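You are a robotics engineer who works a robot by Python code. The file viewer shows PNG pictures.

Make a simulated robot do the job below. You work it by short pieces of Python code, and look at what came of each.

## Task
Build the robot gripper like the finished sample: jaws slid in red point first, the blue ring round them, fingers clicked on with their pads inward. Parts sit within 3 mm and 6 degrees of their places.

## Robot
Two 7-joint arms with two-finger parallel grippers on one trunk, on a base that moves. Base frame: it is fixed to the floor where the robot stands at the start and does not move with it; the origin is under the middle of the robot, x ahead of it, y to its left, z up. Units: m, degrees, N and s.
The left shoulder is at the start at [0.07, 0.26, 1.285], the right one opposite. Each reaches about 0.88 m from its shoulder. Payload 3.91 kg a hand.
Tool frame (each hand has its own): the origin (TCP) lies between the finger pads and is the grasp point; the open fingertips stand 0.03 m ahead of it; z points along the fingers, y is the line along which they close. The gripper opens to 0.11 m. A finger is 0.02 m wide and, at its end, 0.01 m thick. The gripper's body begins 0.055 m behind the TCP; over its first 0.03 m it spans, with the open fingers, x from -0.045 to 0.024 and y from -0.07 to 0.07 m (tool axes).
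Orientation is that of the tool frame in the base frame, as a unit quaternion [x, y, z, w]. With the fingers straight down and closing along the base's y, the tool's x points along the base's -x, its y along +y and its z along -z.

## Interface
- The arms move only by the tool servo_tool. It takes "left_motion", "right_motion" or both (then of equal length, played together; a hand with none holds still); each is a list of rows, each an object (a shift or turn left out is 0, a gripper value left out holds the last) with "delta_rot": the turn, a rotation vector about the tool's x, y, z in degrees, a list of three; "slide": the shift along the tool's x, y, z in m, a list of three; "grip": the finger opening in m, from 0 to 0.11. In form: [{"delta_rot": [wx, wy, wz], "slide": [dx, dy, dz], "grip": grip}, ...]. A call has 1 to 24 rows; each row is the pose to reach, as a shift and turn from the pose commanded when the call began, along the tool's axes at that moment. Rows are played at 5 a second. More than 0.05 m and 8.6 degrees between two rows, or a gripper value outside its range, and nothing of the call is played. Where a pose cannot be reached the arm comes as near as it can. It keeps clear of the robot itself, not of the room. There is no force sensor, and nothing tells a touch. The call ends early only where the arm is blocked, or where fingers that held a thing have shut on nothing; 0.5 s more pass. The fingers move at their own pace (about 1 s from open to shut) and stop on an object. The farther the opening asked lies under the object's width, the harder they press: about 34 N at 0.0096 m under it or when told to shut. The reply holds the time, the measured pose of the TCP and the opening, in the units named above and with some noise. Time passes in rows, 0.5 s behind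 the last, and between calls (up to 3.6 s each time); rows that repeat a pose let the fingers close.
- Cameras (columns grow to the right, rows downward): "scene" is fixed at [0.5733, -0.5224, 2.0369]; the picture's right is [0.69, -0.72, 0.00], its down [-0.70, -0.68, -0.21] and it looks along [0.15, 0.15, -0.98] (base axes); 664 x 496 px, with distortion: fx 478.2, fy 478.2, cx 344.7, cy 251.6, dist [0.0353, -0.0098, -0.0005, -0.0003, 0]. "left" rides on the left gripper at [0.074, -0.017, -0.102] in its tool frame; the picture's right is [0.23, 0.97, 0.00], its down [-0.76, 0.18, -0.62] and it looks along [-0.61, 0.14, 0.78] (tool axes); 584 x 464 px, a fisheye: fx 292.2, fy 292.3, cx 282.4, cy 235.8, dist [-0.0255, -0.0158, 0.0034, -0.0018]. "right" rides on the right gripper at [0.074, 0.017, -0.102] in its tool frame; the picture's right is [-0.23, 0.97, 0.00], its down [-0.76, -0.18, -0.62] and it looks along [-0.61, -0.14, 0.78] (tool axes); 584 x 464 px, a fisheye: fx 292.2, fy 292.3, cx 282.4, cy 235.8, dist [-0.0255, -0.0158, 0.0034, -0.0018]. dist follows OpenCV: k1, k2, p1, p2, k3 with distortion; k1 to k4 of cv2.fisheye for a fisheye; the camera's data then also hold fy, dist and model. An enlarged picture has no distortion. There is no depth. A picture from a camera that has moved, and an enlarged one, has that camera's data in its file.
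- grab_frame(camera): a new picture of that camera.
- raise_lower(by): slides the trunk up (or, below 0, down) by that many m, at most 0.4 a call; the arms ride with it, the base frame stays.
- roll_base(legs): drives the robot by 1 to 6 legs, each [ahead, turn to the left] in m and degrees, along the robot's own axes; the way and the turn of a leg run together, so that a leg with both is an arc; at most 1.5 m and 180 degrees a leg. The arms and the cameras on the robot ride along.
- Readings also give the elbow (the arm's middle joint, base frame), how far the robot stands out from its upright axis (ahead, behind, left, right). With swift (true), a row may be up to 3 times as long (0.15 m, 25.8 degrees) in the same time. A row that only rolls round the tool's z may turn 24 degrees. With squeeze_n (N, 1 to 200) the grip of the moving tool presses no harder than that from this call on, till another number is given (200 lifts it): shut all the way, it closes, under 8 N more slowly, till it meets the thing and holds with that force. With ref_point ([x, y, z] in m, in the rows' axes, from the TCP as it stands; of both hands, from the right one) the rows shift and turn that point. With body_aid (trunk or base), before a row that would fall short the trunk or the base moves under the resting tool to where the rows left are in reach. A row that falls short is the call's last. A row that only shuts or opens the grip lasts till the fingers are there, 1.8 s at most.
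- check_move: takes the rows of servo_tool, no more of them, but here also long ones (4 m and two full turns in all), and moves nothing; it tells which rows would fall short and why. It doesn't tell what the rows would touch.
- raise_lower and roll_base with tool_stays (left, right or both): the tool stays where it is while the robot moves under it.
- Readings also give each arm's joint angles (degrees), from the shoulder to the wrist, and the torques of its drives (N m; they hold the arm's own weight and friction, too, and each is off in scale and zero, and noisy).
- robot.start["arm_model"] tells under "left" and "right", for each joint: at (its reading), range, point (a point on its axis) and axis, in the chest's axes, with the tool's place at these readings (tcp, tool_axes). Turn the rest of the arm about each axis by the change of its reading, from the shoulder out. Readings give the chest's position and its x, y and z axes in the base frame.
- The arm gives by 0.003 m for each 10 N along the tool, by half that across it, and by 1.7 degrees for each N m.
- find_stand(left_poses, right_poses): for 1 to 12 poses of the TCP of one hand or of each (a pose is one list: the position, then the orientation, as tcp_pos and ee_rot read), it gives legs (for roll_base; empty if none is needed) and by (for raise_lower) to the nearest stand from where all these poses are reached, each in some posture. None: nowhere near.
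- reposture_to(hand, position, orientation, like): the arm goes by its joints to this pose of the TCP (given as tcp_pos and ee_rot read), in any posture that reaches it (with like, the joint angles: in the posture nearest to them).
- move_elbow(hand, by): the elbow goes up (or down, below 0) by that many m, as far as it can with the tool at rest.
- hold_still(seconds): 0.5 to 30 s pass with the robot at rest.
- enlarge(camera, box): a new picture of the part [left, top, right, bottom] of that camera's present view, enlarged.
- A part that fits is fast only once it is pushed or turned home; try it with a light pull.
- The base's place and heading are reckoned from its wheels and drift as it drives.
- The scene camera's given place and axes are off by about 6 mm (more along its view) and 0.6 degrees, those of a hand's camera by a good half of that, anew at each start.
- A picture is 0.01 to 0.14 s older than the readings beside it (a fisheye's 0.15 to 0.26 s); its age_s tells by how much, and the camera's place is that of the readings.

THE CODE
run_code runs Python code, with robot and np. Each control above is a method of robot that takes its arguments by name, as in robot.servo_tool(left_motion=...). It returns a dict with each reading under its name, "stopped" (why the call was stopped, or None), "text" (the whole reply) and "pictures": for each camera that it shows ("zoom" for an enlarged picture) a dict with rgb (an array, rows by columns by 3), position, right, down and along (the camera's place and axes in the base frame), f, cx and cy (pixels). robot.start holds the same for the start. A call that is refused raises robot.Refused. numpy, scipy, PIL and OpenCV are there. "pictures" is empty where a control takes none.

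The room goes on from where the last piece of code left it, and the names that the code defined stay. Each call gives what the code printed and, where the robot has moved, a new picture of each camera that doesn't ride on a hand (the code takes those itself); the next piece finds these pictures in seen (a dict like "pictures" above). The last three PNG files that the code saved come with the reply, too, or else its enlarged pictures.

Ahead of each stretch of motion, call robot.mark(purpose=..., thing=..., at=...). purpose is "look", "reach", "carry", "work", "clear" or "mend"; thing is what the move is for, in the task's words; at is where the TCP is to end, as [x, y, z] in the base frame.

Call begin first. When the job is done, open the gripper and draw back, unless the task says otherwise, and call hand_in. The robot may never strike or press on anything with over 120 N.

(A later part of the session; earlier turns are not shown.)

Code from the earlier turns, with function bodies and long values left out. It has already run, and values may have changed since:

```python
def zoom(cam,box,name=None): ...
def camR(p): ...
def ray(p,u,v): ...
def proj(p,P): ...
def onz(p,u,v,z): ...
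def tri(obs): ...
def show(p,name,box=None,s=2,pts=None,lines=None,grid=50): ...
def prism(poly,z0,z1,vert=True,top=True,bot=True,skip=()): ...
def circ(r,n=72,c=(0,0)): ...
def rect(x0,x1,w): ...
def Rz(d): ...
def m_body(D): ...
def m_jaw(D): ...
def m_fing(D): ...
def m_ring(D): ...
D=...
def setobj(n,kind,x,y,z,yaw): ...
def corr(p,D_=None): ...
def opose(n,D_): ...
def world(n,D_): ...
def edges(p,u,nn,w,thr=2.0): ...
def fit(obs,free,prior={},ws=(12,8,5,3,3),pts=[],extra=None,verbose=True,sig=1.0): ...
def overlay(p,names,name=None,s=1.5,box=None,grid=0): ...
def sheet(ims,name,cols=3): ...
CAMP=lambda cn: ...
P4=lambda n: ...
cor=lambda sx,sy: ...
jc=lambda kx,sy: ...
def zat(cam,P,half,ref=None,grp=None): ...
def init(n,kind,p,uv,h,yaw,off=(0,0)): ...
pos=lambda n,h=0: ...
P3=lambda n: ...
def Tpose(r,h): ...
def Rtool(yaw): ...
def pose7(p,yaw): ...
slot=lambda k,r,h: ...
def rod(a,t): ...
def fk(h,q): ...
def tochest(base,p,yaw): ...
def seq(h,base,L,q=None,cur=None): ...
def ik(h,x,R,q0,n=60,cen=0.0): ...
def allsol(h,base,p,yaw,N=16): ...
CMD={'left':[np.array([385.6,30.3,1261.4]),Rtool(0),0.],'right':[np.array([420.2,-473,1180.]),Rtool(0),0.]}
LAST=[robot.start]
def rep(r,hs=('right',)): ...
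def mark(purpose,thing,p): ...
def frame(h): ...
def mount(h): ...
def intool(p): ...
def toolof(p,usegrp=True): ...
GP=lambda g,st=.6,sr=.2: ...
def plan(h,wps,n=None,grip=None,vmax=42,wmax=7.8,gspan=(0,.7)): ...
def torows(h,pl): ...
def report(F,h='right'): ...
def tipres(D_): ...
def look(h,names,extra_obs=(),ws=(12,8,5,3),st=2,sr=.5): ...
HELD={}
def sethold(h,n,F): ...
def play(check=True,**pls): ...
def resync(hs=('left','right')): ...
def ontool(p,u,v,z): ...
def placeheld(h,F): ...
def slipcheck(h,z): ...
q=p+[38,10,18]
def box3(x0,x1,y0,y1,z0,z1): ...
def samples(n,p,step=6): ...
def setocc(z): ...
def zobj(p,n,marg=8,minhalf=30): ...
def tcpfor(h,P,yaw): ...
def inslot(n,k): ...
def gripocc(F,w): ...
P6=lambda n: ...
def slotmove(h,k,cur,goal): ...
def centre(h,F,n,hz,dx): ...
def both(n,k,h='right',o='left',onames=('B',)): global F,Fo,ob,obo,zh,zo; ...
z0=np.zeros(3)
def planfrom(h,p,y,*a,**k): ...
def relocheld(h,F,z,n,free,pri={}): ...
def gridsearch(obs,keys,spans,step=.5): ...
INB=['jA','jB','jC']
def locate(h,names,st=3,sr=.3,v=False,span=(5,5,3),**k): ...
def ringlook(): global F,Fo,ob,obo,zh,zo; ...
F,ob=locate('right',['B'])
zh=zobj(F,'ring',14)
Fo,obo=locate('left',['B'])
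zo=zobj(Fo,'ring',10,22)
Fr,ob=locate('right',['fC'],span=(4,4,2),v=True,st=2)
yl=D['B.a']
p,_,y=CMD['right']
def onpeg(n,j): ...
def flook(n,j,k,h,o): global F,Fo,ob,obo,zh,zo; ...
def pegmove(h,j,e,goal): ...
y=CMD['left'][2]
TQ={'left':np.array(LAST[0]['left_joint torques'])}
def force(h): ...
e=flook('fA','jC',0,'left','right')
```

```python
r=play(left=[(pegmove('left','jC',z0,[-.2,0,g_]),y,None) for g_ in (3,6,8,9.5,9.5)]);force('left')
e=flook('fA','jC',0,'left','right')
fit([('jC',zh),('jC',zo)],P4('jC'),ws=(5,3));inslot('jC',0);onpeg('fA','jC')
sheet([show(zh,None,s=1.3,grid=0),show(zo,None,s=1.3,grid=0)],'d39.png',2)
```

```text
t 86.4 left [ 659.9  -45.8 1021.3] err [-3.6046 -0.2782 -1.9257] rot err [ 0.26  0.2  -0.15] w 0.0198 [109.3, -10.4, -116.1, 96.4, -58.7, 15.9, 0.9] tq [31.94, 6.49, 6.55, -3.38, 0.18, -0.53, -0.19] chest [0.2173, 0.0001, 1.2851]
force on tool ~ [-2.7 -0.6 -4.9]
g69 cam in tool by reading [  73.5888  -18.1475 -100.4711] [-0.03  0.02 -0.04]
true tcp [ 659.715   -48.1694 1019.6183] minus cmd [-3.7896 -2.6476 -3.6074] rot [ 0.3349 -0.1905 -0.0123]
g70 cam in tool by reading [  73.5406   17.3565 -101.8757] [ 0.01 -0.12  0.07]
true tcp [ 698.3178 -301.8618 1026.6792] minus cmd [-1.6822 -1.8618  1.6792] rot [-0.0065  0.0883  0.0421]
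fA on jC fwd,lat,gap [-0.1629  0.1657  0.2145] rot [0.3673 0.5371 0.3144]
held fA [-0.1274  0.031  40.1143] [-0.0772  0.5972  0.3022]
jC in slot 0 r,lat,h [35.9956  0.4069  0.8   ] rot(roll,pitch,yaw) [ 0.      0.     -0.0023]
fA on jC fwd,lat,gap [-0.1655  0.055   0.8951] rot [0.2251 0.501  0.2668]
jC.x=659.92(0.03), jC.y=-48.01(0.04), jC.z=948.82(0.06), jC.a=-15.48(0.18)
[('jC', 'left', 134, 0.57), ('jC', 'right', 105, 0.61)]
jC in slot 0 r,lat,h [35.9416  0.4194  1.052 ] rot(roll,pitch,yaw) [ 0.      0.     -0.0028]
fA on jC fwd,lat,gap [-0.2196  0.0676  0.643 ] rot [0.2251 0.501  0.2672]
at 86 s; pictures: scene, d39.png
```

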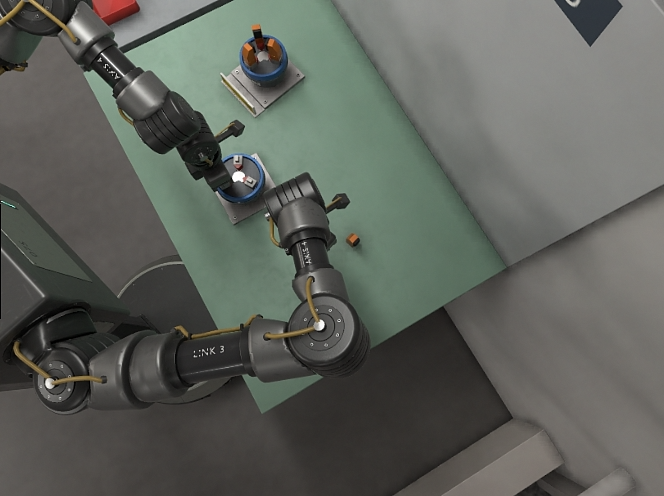

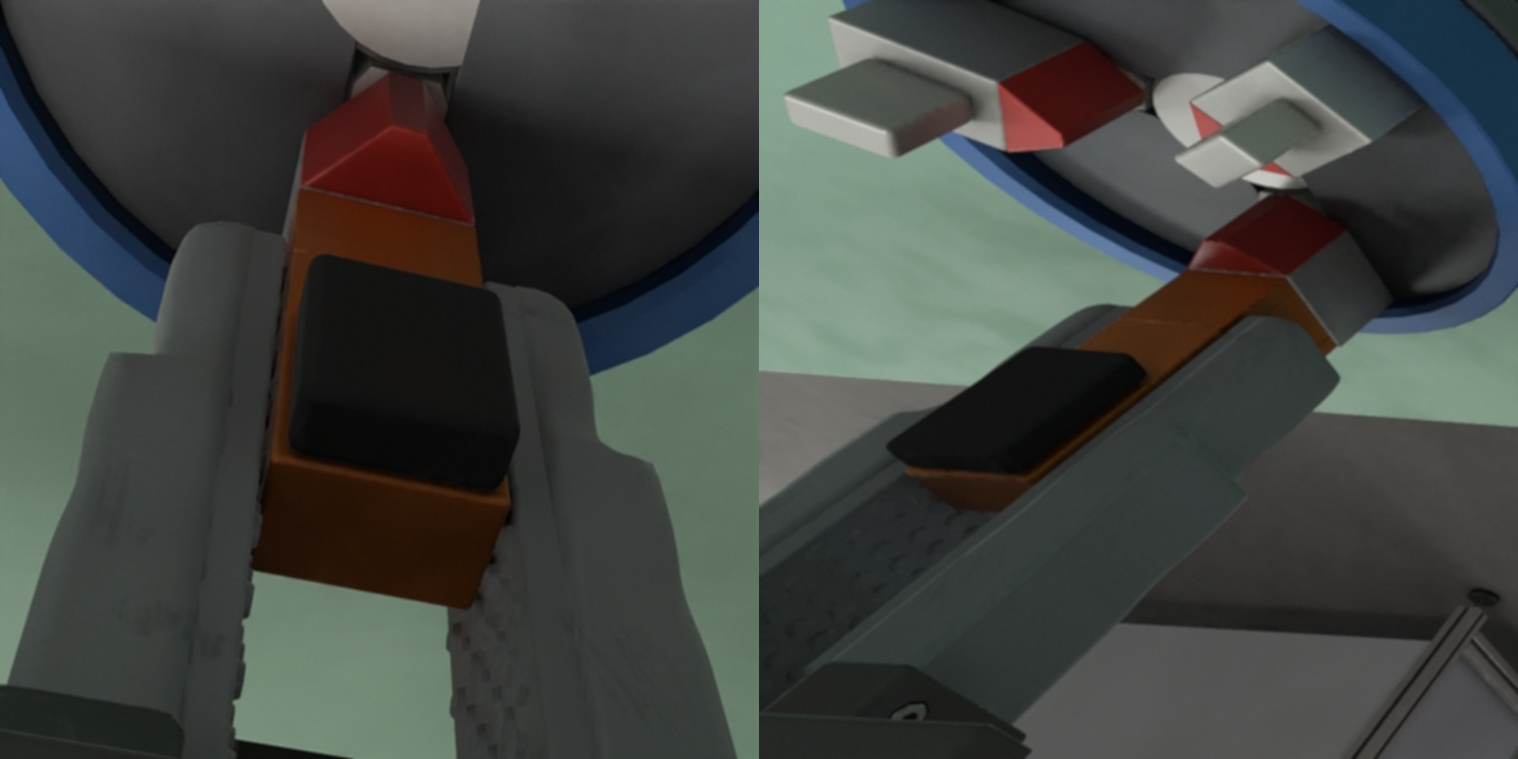

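```python
r=play(left=[(pegmove('left','jC',z0,[0,0,g_]),y,None) for g_ in (1,1.6)]);force('left')
e=flook('fA','jC',0,'left','right')
fit([('jC',zh),('jC',zo)],P4('jC'),ws=(5,3));inslot('jC',0);onpeg('fA','jC')
sheet([show(zh,None,s=1.3,grid=0),show(zo,None,s=1.3,grid=0)],'d40.png',2)
```

```text
t 87.2 left [ 660.4  -45.8 1025.6] err [-3.1046 -0.2782  0.7743] rot err [ 0.14  0.21 -0.15] w 0.0198 [109.7, -10.3, -115.8, 96.5, -58.9, 16.2, 1.0] tq [30.17, 5.23, 5.63, -2.77, 0.02, -0.25, -0.24] chest [0.2171, 0.0001, 1.2853]
force on tool ~ [-1.5 -1.5 -1.1]
g71 cam in tool by reading [  74.2916  -16.9992 -101.8911] [ 0.15  0.16 -0.17]
true tcp [ 659.6503  -48.3781 1024.2711] minus cmd [-3.8543 -2.8563 -0.5546] rot [ 0.2768 -0.3388 -0.0218]
g72 cam in tool by reading [  73.6314   17.4649 -101.8764] [ 0.02 -0.12  0.07]
true tcp [ 697.7267 -301.7115 1027.0929] minus cmd [-2.2733 -1.7115  2.0929] rot [-0.0184  0.0761  0.0097]
fA on jC fwd,lat,gap [-0.1142 -0.2087  5.342 ] rot [0.2794 0.3436 0.2857]
held fA [ 0.0087  0.065  40.1755] [-0.0998  0.4284  0.2428]
jC in slot 0 r,lat,h [35.9034  0.526   1.052 ] rot(roll,pitch,yaw) [0.     0.     0.1676]
fA on jC fwd,lat,gap [-0.0038 -0.1867  5.1832] rot [0.2574 0.1852 0.083 ]
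jC.x=659.88(0.03), jC.y=-48.10(0.04), jC.z=948.68(0.05), jC.a=-15.33(0.18)
[('jC', 'left', 138, 0.45), ('jC', 'right', 112, 0.51)]
jC in slot 0 r,lat,h [35.959   0.5218  0.9209] rot(roll,pitch,yaw) [0.     0.     0.1514]
fA on jC fwd,lat,gap [ 0.0518 -0.191   5.3143] rot [0.2574 0.1853 0.0993]
at 87 s; pictures: scene, d40.png
```

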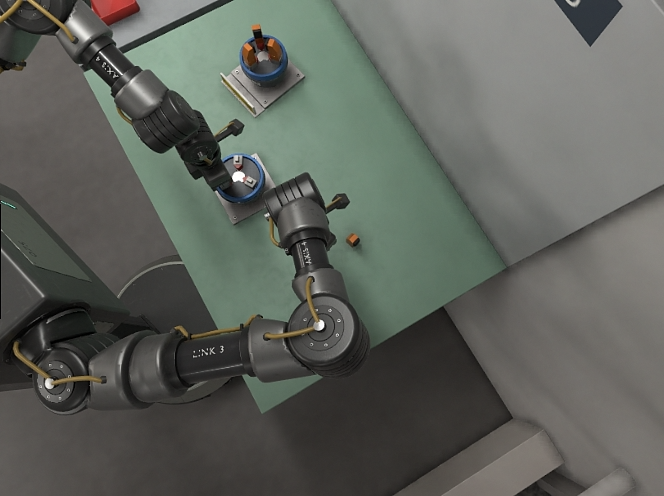

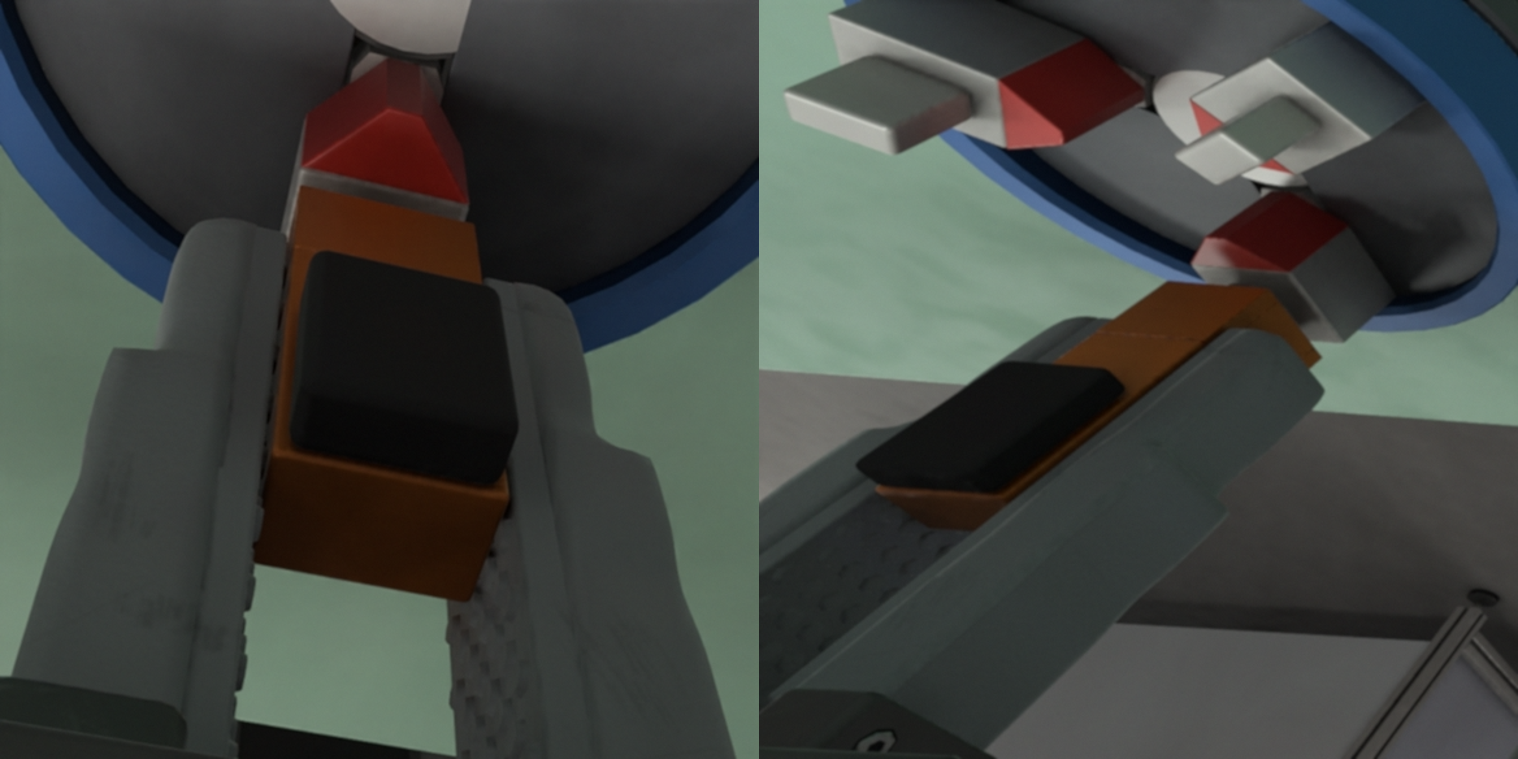

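```python
D['jC.z']=D['B.z']+.85
PF=CMD['left'][0].copy()
mark('mend','finger',PF+[0,0,14])
r=play(left=[(pegmove('left','jC',z0,[0,.3,g_]),y,None) for g_ in (3,8,12.5,14)]);force('left')
e=flook('fA','jC',0,'left','right')
sheet([overlay(zh,['fA','jC'],s=1.3),overlay(zo,['fA','jC'],s=1.3)],'d41.png',2)
```

```text
t 88.2 left [ 660.5  -45.9 1037.6] err [-3.0839 -0.6675 -1.2257] rot err [ 0.23 -0.03 -0.15] w 0.0198 [111.1, -9.9, -114.7, 97.1, -59.5, 17.3, 1.2] tq [29.92, 6.53, 5.78, -1.96, 0.04, 0.08, -0.2] chest [0.2172, -0.0, 1.2852]
force on tool ~ [ 0.1 -2.1 -1.9]
g73 cam in tool by reading [  73.3341  -17.1965 -102.1726] [-0.04  0.19 -0.1 ]
true tcp [ 658.7885  -47.8072 1034.8025] minus cmd [-4.7954 -2.5747 -4.0232] rot [ 0.2918 -0.3027 -0.0371]
g74 cam in tool by reading [  73.5412   17.3567 -101.7757] [ 0.02 -0.12  0.07]
true tcp [ 698.0369 -301.6417 1026.7366] minus cmd [-1.9631 -1.6417  1.7366] rot [-0.0162  0.084   0.0301]
fA on jC fwd,lat,gap [-0.97    0.1862 16.0145] rot [0.2622 0.2135 0.0559]
held fA [ 0.2049  0.0404 39.6473] [-0.1655  0.5672  0.252 ]
jC in slot 0 r,lat,h [35.9983  0.4832  0.85  ] rot(roll,pitch,yaw) [ 0.      0.     -0.0752]
fA on jC fwd,lat,gap [-0.7368  0.1415 16.4419] rot [0.1789 0.3514 0.3056]
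at 88 s; pictures: scene, d41.png
```

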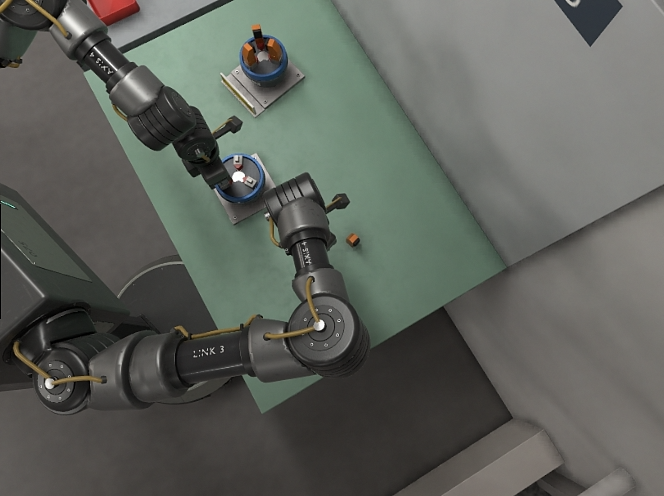

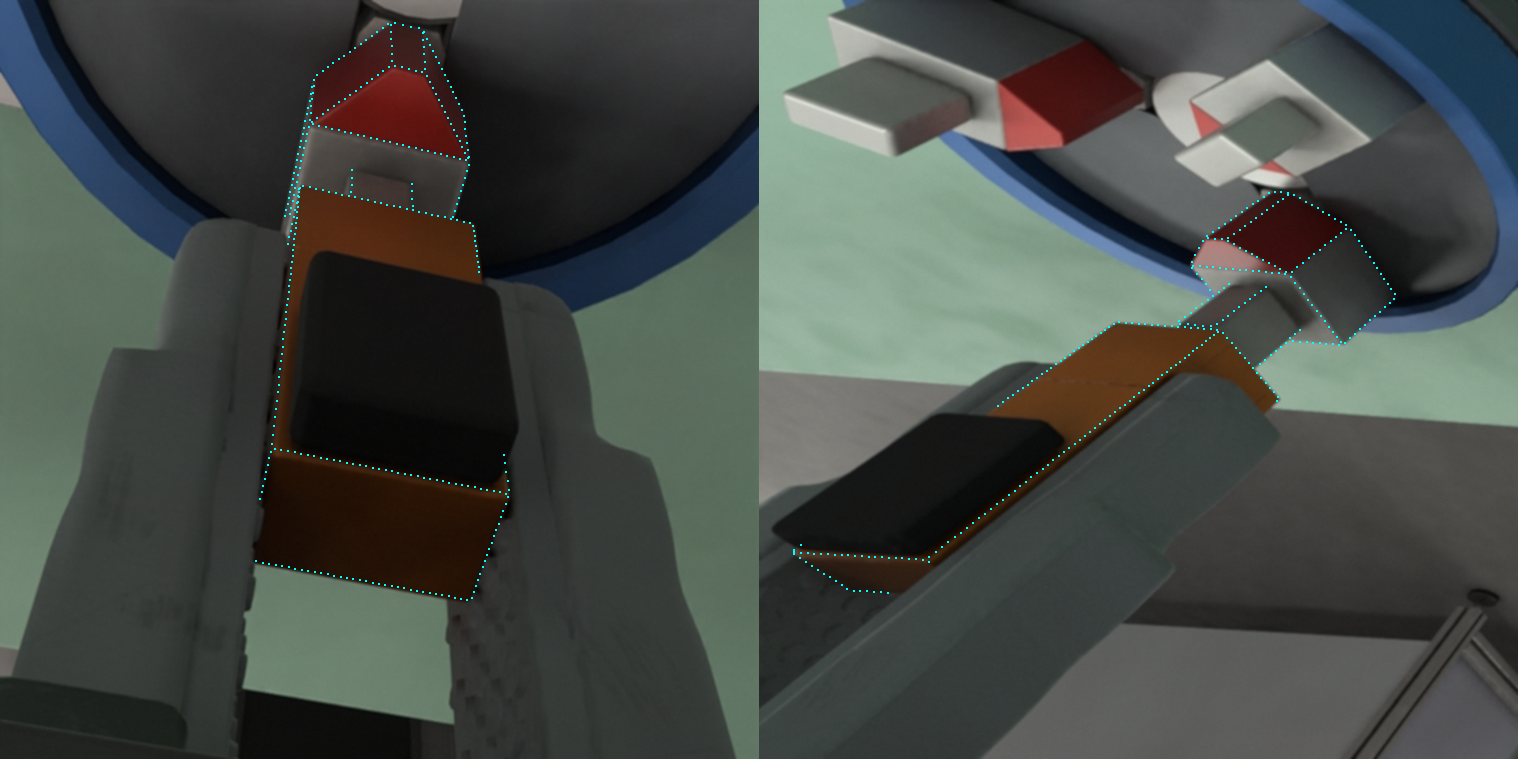

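```python
mark('work','finger',PF+[0,0,-5])
r=play(left=[(pegmove('left','jC',e,[-.1,0.2,g_]),y,None) for g_ in (15.5,14,12,10,8.5)]);force('left')
e=flook('fA','jC',0,'left','right')
assert e[2]<11.3
TQ['left']=(TQ['left']+np.array(LAST[0]['left_joint torques']))/2
p=CMD['left'][0];q=PF+[0,0,-13]
r=play(squeeze_n=30,left=[(p+(q-p)*s,y,0.) for s in (.1,.28,.46,.62,.76,.89,1)]);force('left')
e=flook('fA','jC',0,'left','right')
sheet([show(zh,None,s=1.3,grid=0),show(zo,None,s=1.3,grid=0)],'d42.png',2)
```

```text
t 89.6 left [ 660.6  -46.3 1030.3] err [-3.6131 -0.9531 -0.5838] rot err [ 0.11 -0.02 -0.15] w 0.0198 [110.4, -10.0, -115.2, 96.8, -59.3, 16.7, 1.0] tq [28.83, 5.66, 4.94, -2.09, -0.06, -0.13, -0.12] chest [0.2171, -0.0001, 1.2852]
force on tool ~ [-1.  -2.   1.7]
g75 cam in tool by reading [  74.4134  -18.433  -103.3839] [-0.03  0.04 -0.15]
true tcp [ 660.295   -47.3757 1031.4215] minus cmd [-3.918  -2.0288  0.5377] rot [ 0.282  -0.3256 -0.0094]
g76 cam in tool by reading [  73.5406   17.3565 -101.8757] [ 0.02 -0.12  0.07]
true tcp [ 698.2236 -301.6576 1026.6788] minus cmd [-1.7764 -1.6576  1.6788] rot [-0.0214  0.0978  0.0316]
fA on jC fwd,lat,gap [ 0.6155  0.9827 13.1627] rot [0.1925 0.328  0.3198]
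held fA [-0.0111  0.1011 40.1814] [-0.1502  0.4415  0.2156]
jC in slot 0 r,lat,h [35.9941  0.5565  0.85  ] rot(roll,pitch,yaw) [0.     0.     0.1763]
fA on jC fwd,lat,gap [ 0.416   0.9931 12.549 ] rot [0.1821 0.2138 0.0313]
Traceback (most recent call last):
  File "code65", line 5, in <module>
    assert e[2]<11.3
           ^^^^^^^^^
AssertionError
at 90 s; pictures: scene, 385_zoom.png, 387_zoom.png, 388_zoom.png
```

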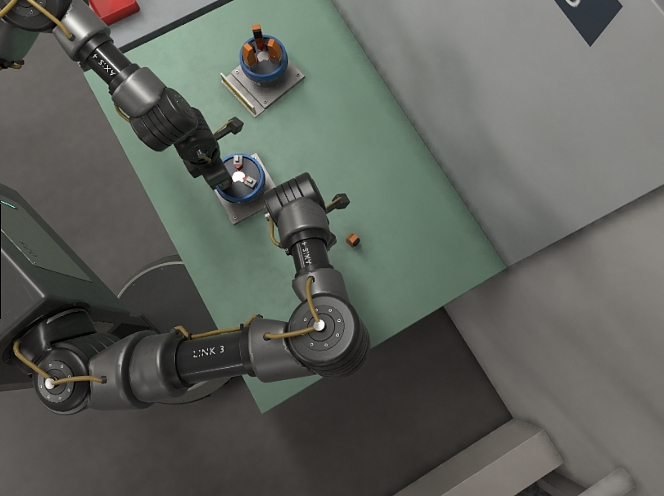

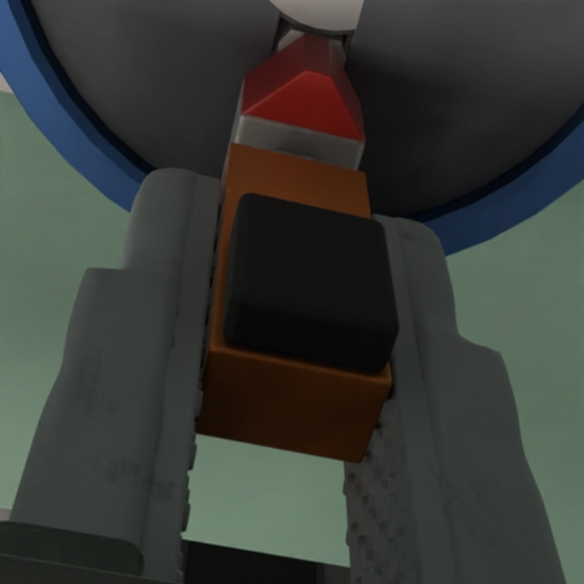

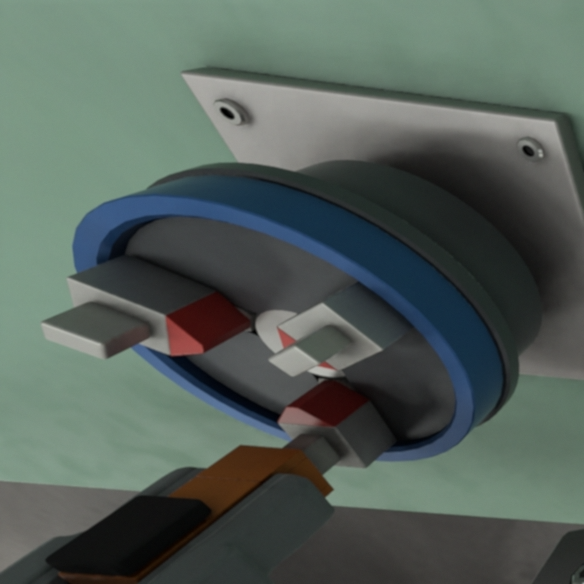

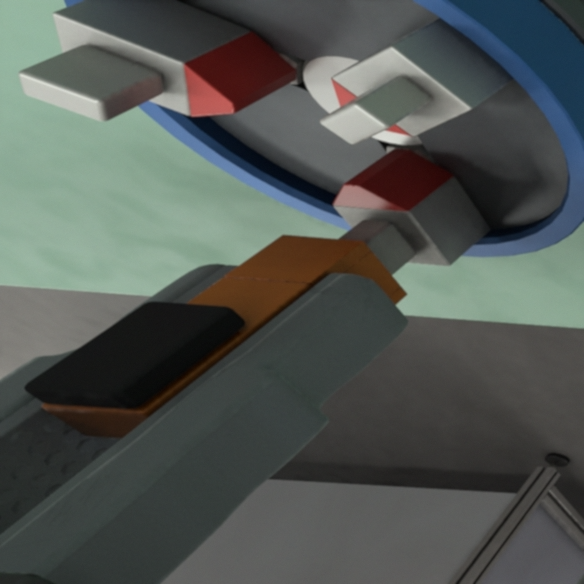

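```python
e=flook('fA','jC',0,'left','right')
print(F['age_s'],Fo['age_s'])
```

```text
g77 cam in tool by reading [  74.4134  -18.433  -103.3839] [-0.03  0.04 -0.15]
true tcp [ 660.2958  -47.3858 1031.4161] minus cmd [-3.9172 -2.0389  0.5323] rot [ 0.2864 -0.3256 -0.0075]
g78 cam in tool by reading [  73.5406   17.3565 -101.8757] [ 0.02 -0.12  0.07]
true tcp [ 698.2493 -301.674  1026.6739] minus cmd [-1.7507 -1.674   1.6739] rot [-0.0192  0.0978  0.0369]
fA on jC fwd,lat,gap [ 0.4044  0.99   12.6219] rot [0.2126 0.2031 0.0332]
held fA [-0.0057  0.0919 40.1773] [-0.1391  0.4345  0.1766]
jC in slot 0 r,lat,h [35.9947  0.5364  0.85  ] rot(roll,pitch,yaw) [0.     0.     0.0879]
fA on jC fwd,lat,gap [ 0.4151  0.9804 12.5501] rot [0.1952 0.2024 0.0826]
0.209 0.183
at 90 s; pictures: 392_zoom.png, 394_zoom.png, 395_zoom.png
```

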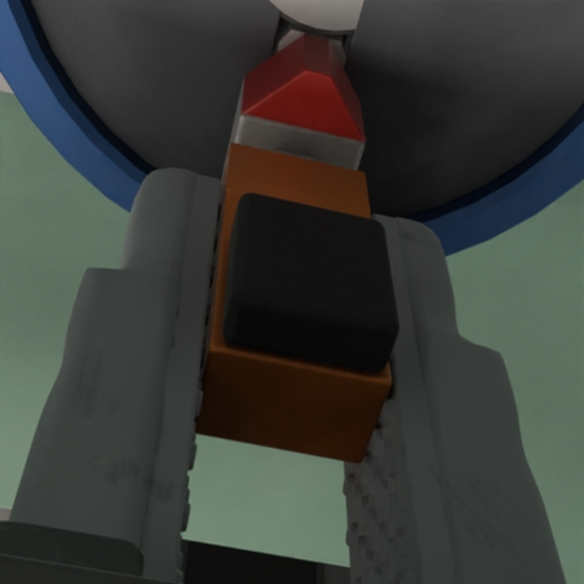

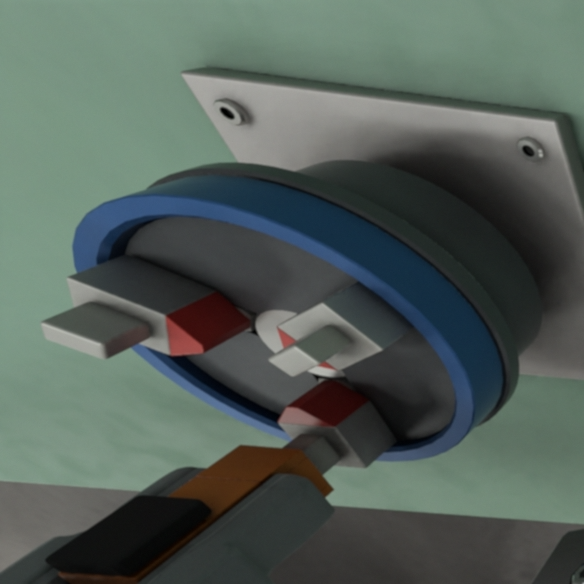

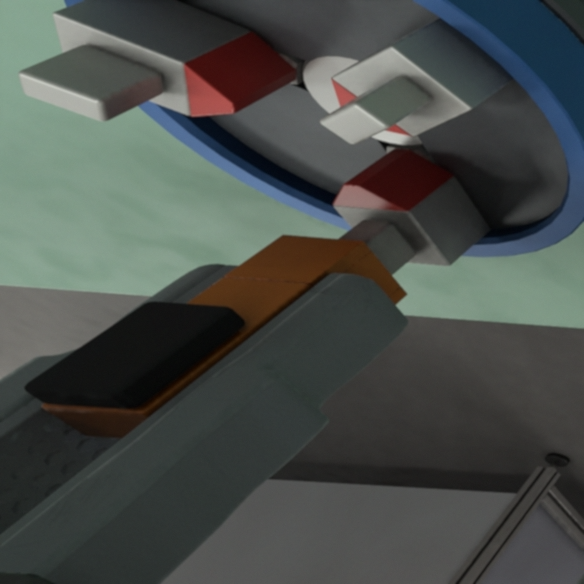

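```python
TQ['left']=np.array([29.4,5.9,5.5,-2.4,0.05,-0.07,-0.17])
p=CMD['left'][0];q=PF+[0,0,-13]
r=play(squeeze_n=30,left=[(p+(q-p)*[min(1,3*s),min(1,3*s),s],y,0.) for s in (.1,.28,.46,.62,.76,.89,1,1)]);force('left')
e=flook('fA','jC',0,'left','right')
sheet([show(zh,None,s=1.3,grid=0),show(zo,None,s=1.3,grid=0)],'d42.png',2)
```

```text
t 91.3 left [ 660.3  -45.4 1019.8] err [-3.2046  0.1218  7.9743] rot err [ 0.18 -0.37 -0.04] w 0.0198 [109.6, -10.8, -116.9, 96.2, -57.9, 15.8, 1.2] tq [17.03, 0.52, 1.86, -0.65, 1.56, -0.19, -0.13] chest [0.214, 0.0023, 1.285]
force on tool ~ [ 0.9  5.9 29.7]
g79 cam in tool by reading [  74.1809  -16.7776 -102.4217] [-0.02  0.16 -0.15]
true tcp [ 659.1051  -47.7578 1019.1955] minus cmd [-4.3995 -2.236   7.3698] rot [ 0.2686 -0.5074  0.069 ]
g80 cam in tool by reading [  71.897    19.0118 -100.5233] [-0.02 -0.03  0.13]
true tcp [ 696.5405 -301.1774 1027.3477] minus cmd [-3.4595 -1.1774  2.3477] rot [-0.0356 -0.0306  0.0218]
fA on jC fwd,lat,gap [-0.5141  0.327   0.4063] rot [0.2543 0.0163 0.1587]
held fA [-0.1264  0.0445 40.2313] [-0.0861  0.5224  0.1825]
jC in slot 0 r,lat,h [36.2919  0.1477  0.85  ] rot(roll,pitch,yaw) [ 0.      0.     -0.0311]
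fA on jC fwd,lat,gap [-0.3537  0.0128  0.3204] rot [0.263  0.0978 0.2678]
at 91 s; pictures: scene, d42.png
```

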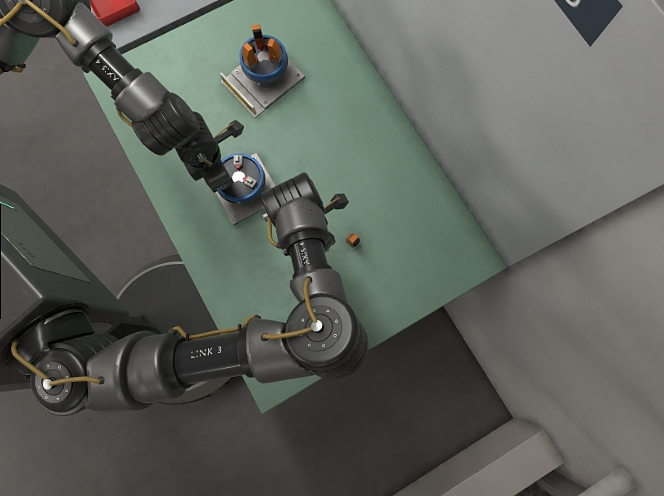

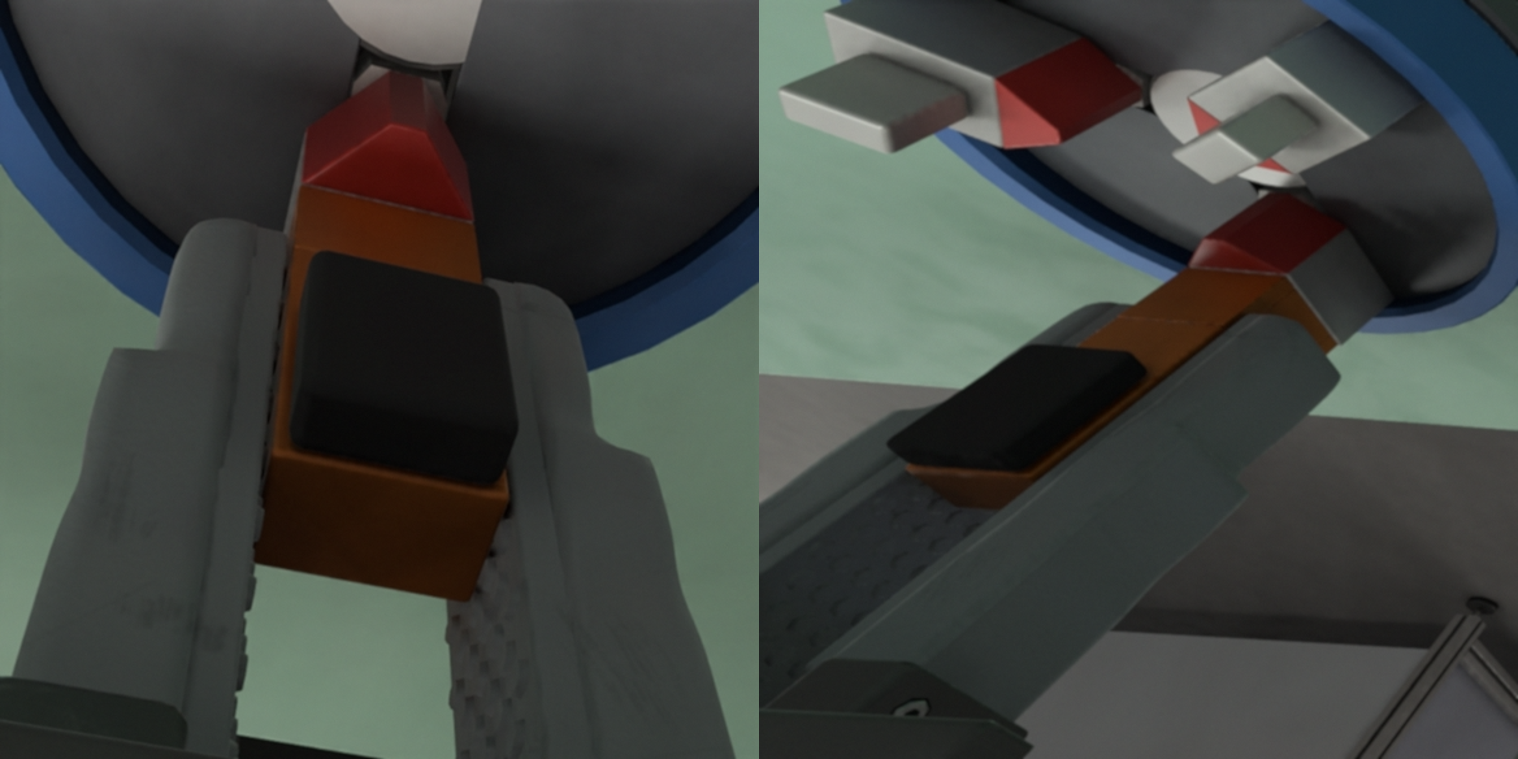

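```python
r=play(left=[(PF+[0,0,dz],y,None) for dz in (-9,-5.5)]);force('left')
r=play(squeeze_n=1.5,left=[(PF+[0,0,dz],y,0.) for dz in (-5.3,-5,-4,-2,0,2,2)]);force('left')
def fcheck(n,j,k,h,o):
    global zh,zo,F,Fo
    hb=HELD.pop(h);F,ob=locate(h,['B']);Fo,obo=locate(o,['B']);HELD[h]=hb
    zh=zobj(F,n,32);zo=zat(o,pos(j,42),40,Fo,Fo['grp']);zo['w']=LAST[0][o+'_width'];setocc(zo);zo['occ']['grip']=gripocc(F,LAST[0][h+'_width'])
    o_=[(n,zh),(n,zo)];gridsearch(o_,P4(n)[:3],(1.5,1.5,9));fit(o_,P4(n)[:3],ws=(4,3),verbose=False);onpeg(n,j);sethold(h,n,F)
fcheck('fA','jC',0,'left','right')
sheet([show(zh,None,s=1.3,grid=0),show(zo,None,s=1.3,grid=0)],'d43.png',2)
```

```text
t 91.9 left [ 660.7  -45.3 1019.9] err [-2.8046  0.2218  0.5743] rot err [-0.02 -0.11 -0.15] w 0.0198 [109.7, -10.4, -116.7, 96.7, -57.8, 15.8, 1.3] tq [28.28, 6.34, 4.97, -1.86, -0.12, -0.34, -0.24] chest [0.216, 0.0024, 1.2846]
force on tool ~ [-1.1 -0.2  3. ]
t 93.7 left [ 661.1  -46.1 1025.1] err [-2.4046 -0.5782 -1.7257] rot err [ 0.11 -0.02 -0.15] w 0.0202 [110.2, -10.4, -116.2, 96.8, -58.2, 16.3, 1.3] tq [30.93, 5.06, 6.12, -2.71, 0.23, -0.09, -0.26] chest [0.2177, 0.0001, 1.2844]
force on tool ~ [ 0.1  0.7 -2.6]
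g81 cam in tool by reading [  73.4043  -17.2137 -102.1861] [ 0.    0.02 -0.1 ]
true tcp [ 659.646   -48.048  1024.0914] minus cmd [-3.8587 -2.5262 -2.7343] rot [ 0.2267 -0.387  -0.0268]
g82 cam in tool by reading [  72.5141   17.6688 -101.0703] [-0.09  0.03  0.11]
true tcp [ 698.2206 -301.5426 1026.6689] minus cmd [-1.7794 -1.5426  1.6689] rot [-0.0129  0.0944 -0.01  ]
fA on jC fwd,lat,gap [-0.0103 -0.1711  1.2124] rot [0.263  0.0978 0.2678]
held fA [-0.3461  0.0372 44.2651] [-0.0581  0.4108  0.2624]
at 94 s; pictures: scene, d43.png
```

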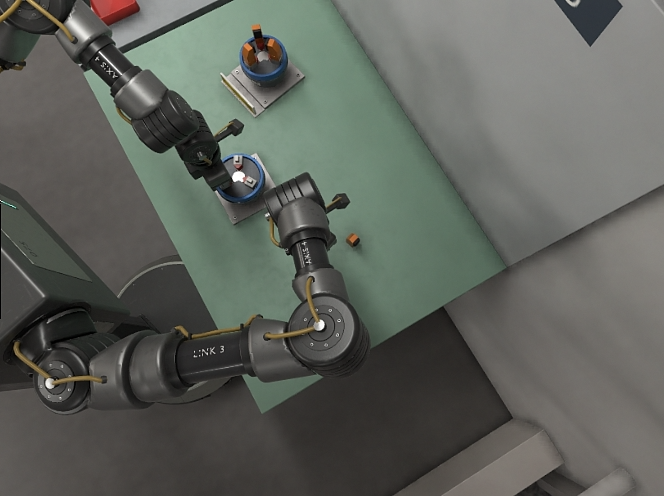

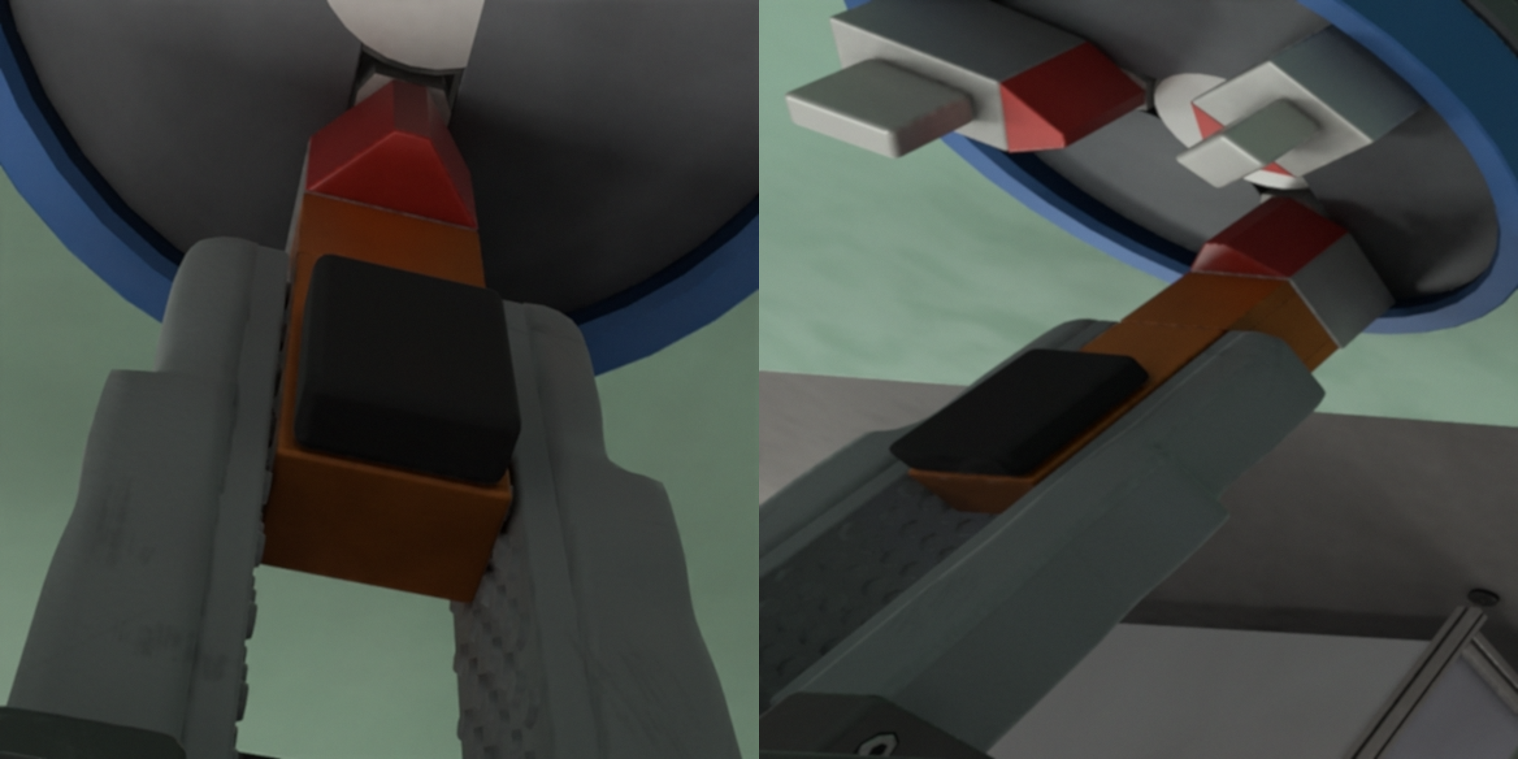

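```python
p,_,y=CMD['left']
mark('clear','finger',[615,170,1085])
pl=[(p,y,.04)]*2+planfrom('left',p,y,[(p+[0,0,52],y),(np.array([645,20,1098.]),178),(np.array([615,170,1085.]),207)],n=12)
r=play(squeeze_n=30,left=pl);del HELD['left']
setobj('fA','fing',*pos('jC',30.3),D['jC.a']);INB.append('fA')
yr=D['B.a']-60+.2;tr=tcpfor('right',pos('jB',43+5),yr)-[-2.6,0,0]
mark('carry','finger',tr)
pl=plan('right',[(np.array([708,-170,1055.]),135),(tr+[1,-8,10],yr+3),(tr,yr)],n=13)
r=play(right=pl+pl[-1:])
TQ['right']=np.array(LAST[0]['right_joint torques'])
e=flook('fC','jB',2,'right','left')
sheet([overlay(zh,['fC','jB'],s=1.3),overlay(zo,['fC','jB'],s=1.3),overlay(ob[0][1],['B']+INB,s=1.3),overlay(obo[0][1],['B']+INB,s=1.3)],'d44.png',2)
```

```text
t 97.3 left [ 611.2  169.  1084.3] err [-3.8 -1.  -0.7] rot err [-0.22 -0.05 -0.4 ] w 0.0398 [117.8, 23.8, -113.1, 132.9, -64.7, 11.1, 42.9] tq [26.19, -0.79, 5.68, -1.75, 0.12, 0.09, -0.13] chest [0.2173, 0.0005, 1.2842]
t 100.3 right [ 706.7  -89.1 1039.5] err [0.2479 3.0635 0.1804] rot err [-0.02  0.16  0.23] w 0.0199 [105.5, 12.5, -109.3, 104.2, -70.9, 10.9, 76.1] tq [20.66, 0.81, 9.38, -2.39, 0.03, -0.14, -0.06] chest [0.2176, 0.0006, 1.2844]
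g83 cam in tool by reading [  74.2524   17.4402 -103.2788] [-0.07 -0.01 -0.1 ]
true tcp [ 707.1836  -95.0419 1045.3552] minus cmd [ 0.7315 -2.8784  6.0357] rot [ 0.0135 -0.1346  1.1688]
g84 cam in tool by reading [  74.2009  -17.4217 -102.2683] [ 0.    0.12 -0.05]
true tcp [ 611.3894  167.7632 1083.3999] minus cmd [-3.6106 -2.2368 -1.6001] rot [-0.1413  0.0473 -0.3308]
fC on jB fwd,lat,gap [-3.6425 -2.5915 24.0362] rot [0.0591 0.0014 0.9113]
held fC [ 0.0375 -0.1588 42.9625] [ 0.2563  0.0112 -0.3278]
jB in slot 2 r,lat,h [36.3792  0.0841  0.9   ] rot(roll,pitch,yaw) [0.    0.    0.042]
fC on jB fwd,lat,gap [-3.4835 -2.8019 23.5861] rot [ 0.1614 -0.0259  0.9902]
at 100 s; pictures: scene, d44.png
```

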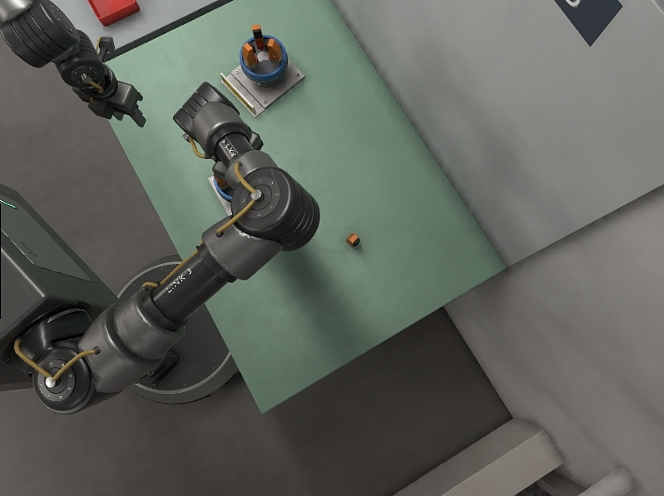

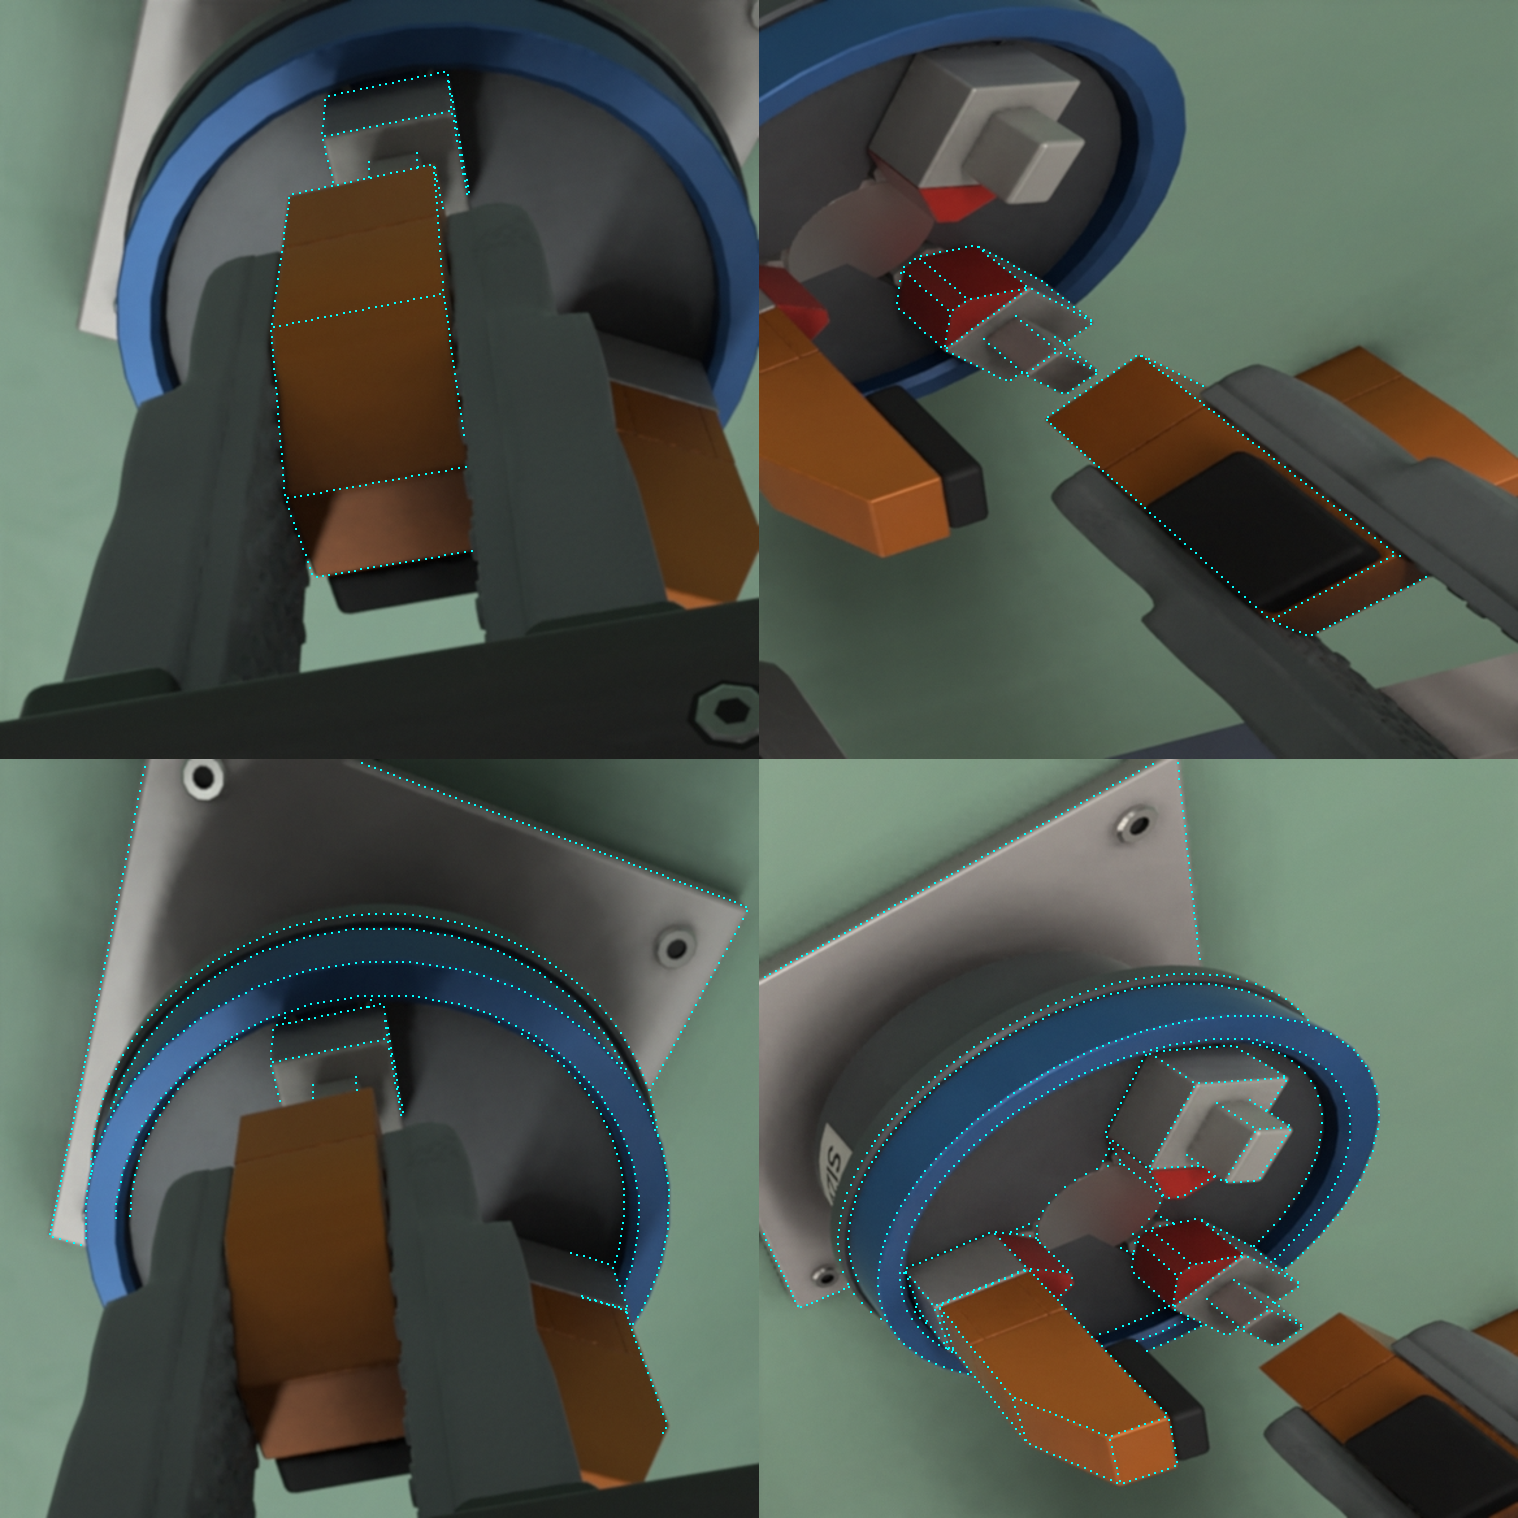

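```python
r=robot.hold_still(seconds=.5);rep(r)
TQ['right']=(TQ['right']+np.array(LAST[0]['right_joint torques']))/2
e=flook('fC','jB',2,'right','left')
sheet([overlay(zh,['fC','jB'],s=1.3),overlay(zo,['fC','jB'],s=1.3)],'d45.png',2)
```

```text
t 100.8 right [ 706.6  -89.2 1039.7] err [0.1479 2.9635 0.3804] rot err [0.07 0.09 0.55] w 0.0199 [105.5, 12.5, -109.3, 104.3, -70.9, 10.9, 76.0] tq [21.64, 1.13, 9.46, -2.44, -0.06, -0.03, -0.01] chest [0.2175, 0.0006, 1.2844]
g85 cam in tool by reading [  74.1781   17.5255 -103.2968] [-0.01 -0.08  0.08]
true tcp [ 706.0636  -92.4763 1040.7962] minus cmd [-0.3885 -0.3128  1.4767] rot [ 0.0772 -0.2143  0.2725]
g86 cam in tool by reading [  74.201   -17.4219 -102.1683] [-0.    0.13 -0.05]
true tcp [ 611.4537  167.5489 1083.3026] minus cmd [-3.5463 -2.4511 -1.6974] rot [-0.1748  0.0352 -0.411 ]
fC on jB fwd,lat,gap [-0.6509 -2.426  19.1716] rot [ 0.0295 -0.0091  0.1027]
held fC [ 0.1058 -0.2154 42.8768] [ 0.3541 -0.0489 -0.5345]
jB in slot 2 r,lat,h [36.4259  0.2129  0.9   ] rot(roll,pitch,yaw) [0.     0.     0.3103]
fC on jB fwd,lat,gap [-0.7371 -2.4081 19.2869] rot [ 0.1013 -0.1142 -0.2568]
at 101 s; pictures: scene, d45.png
```

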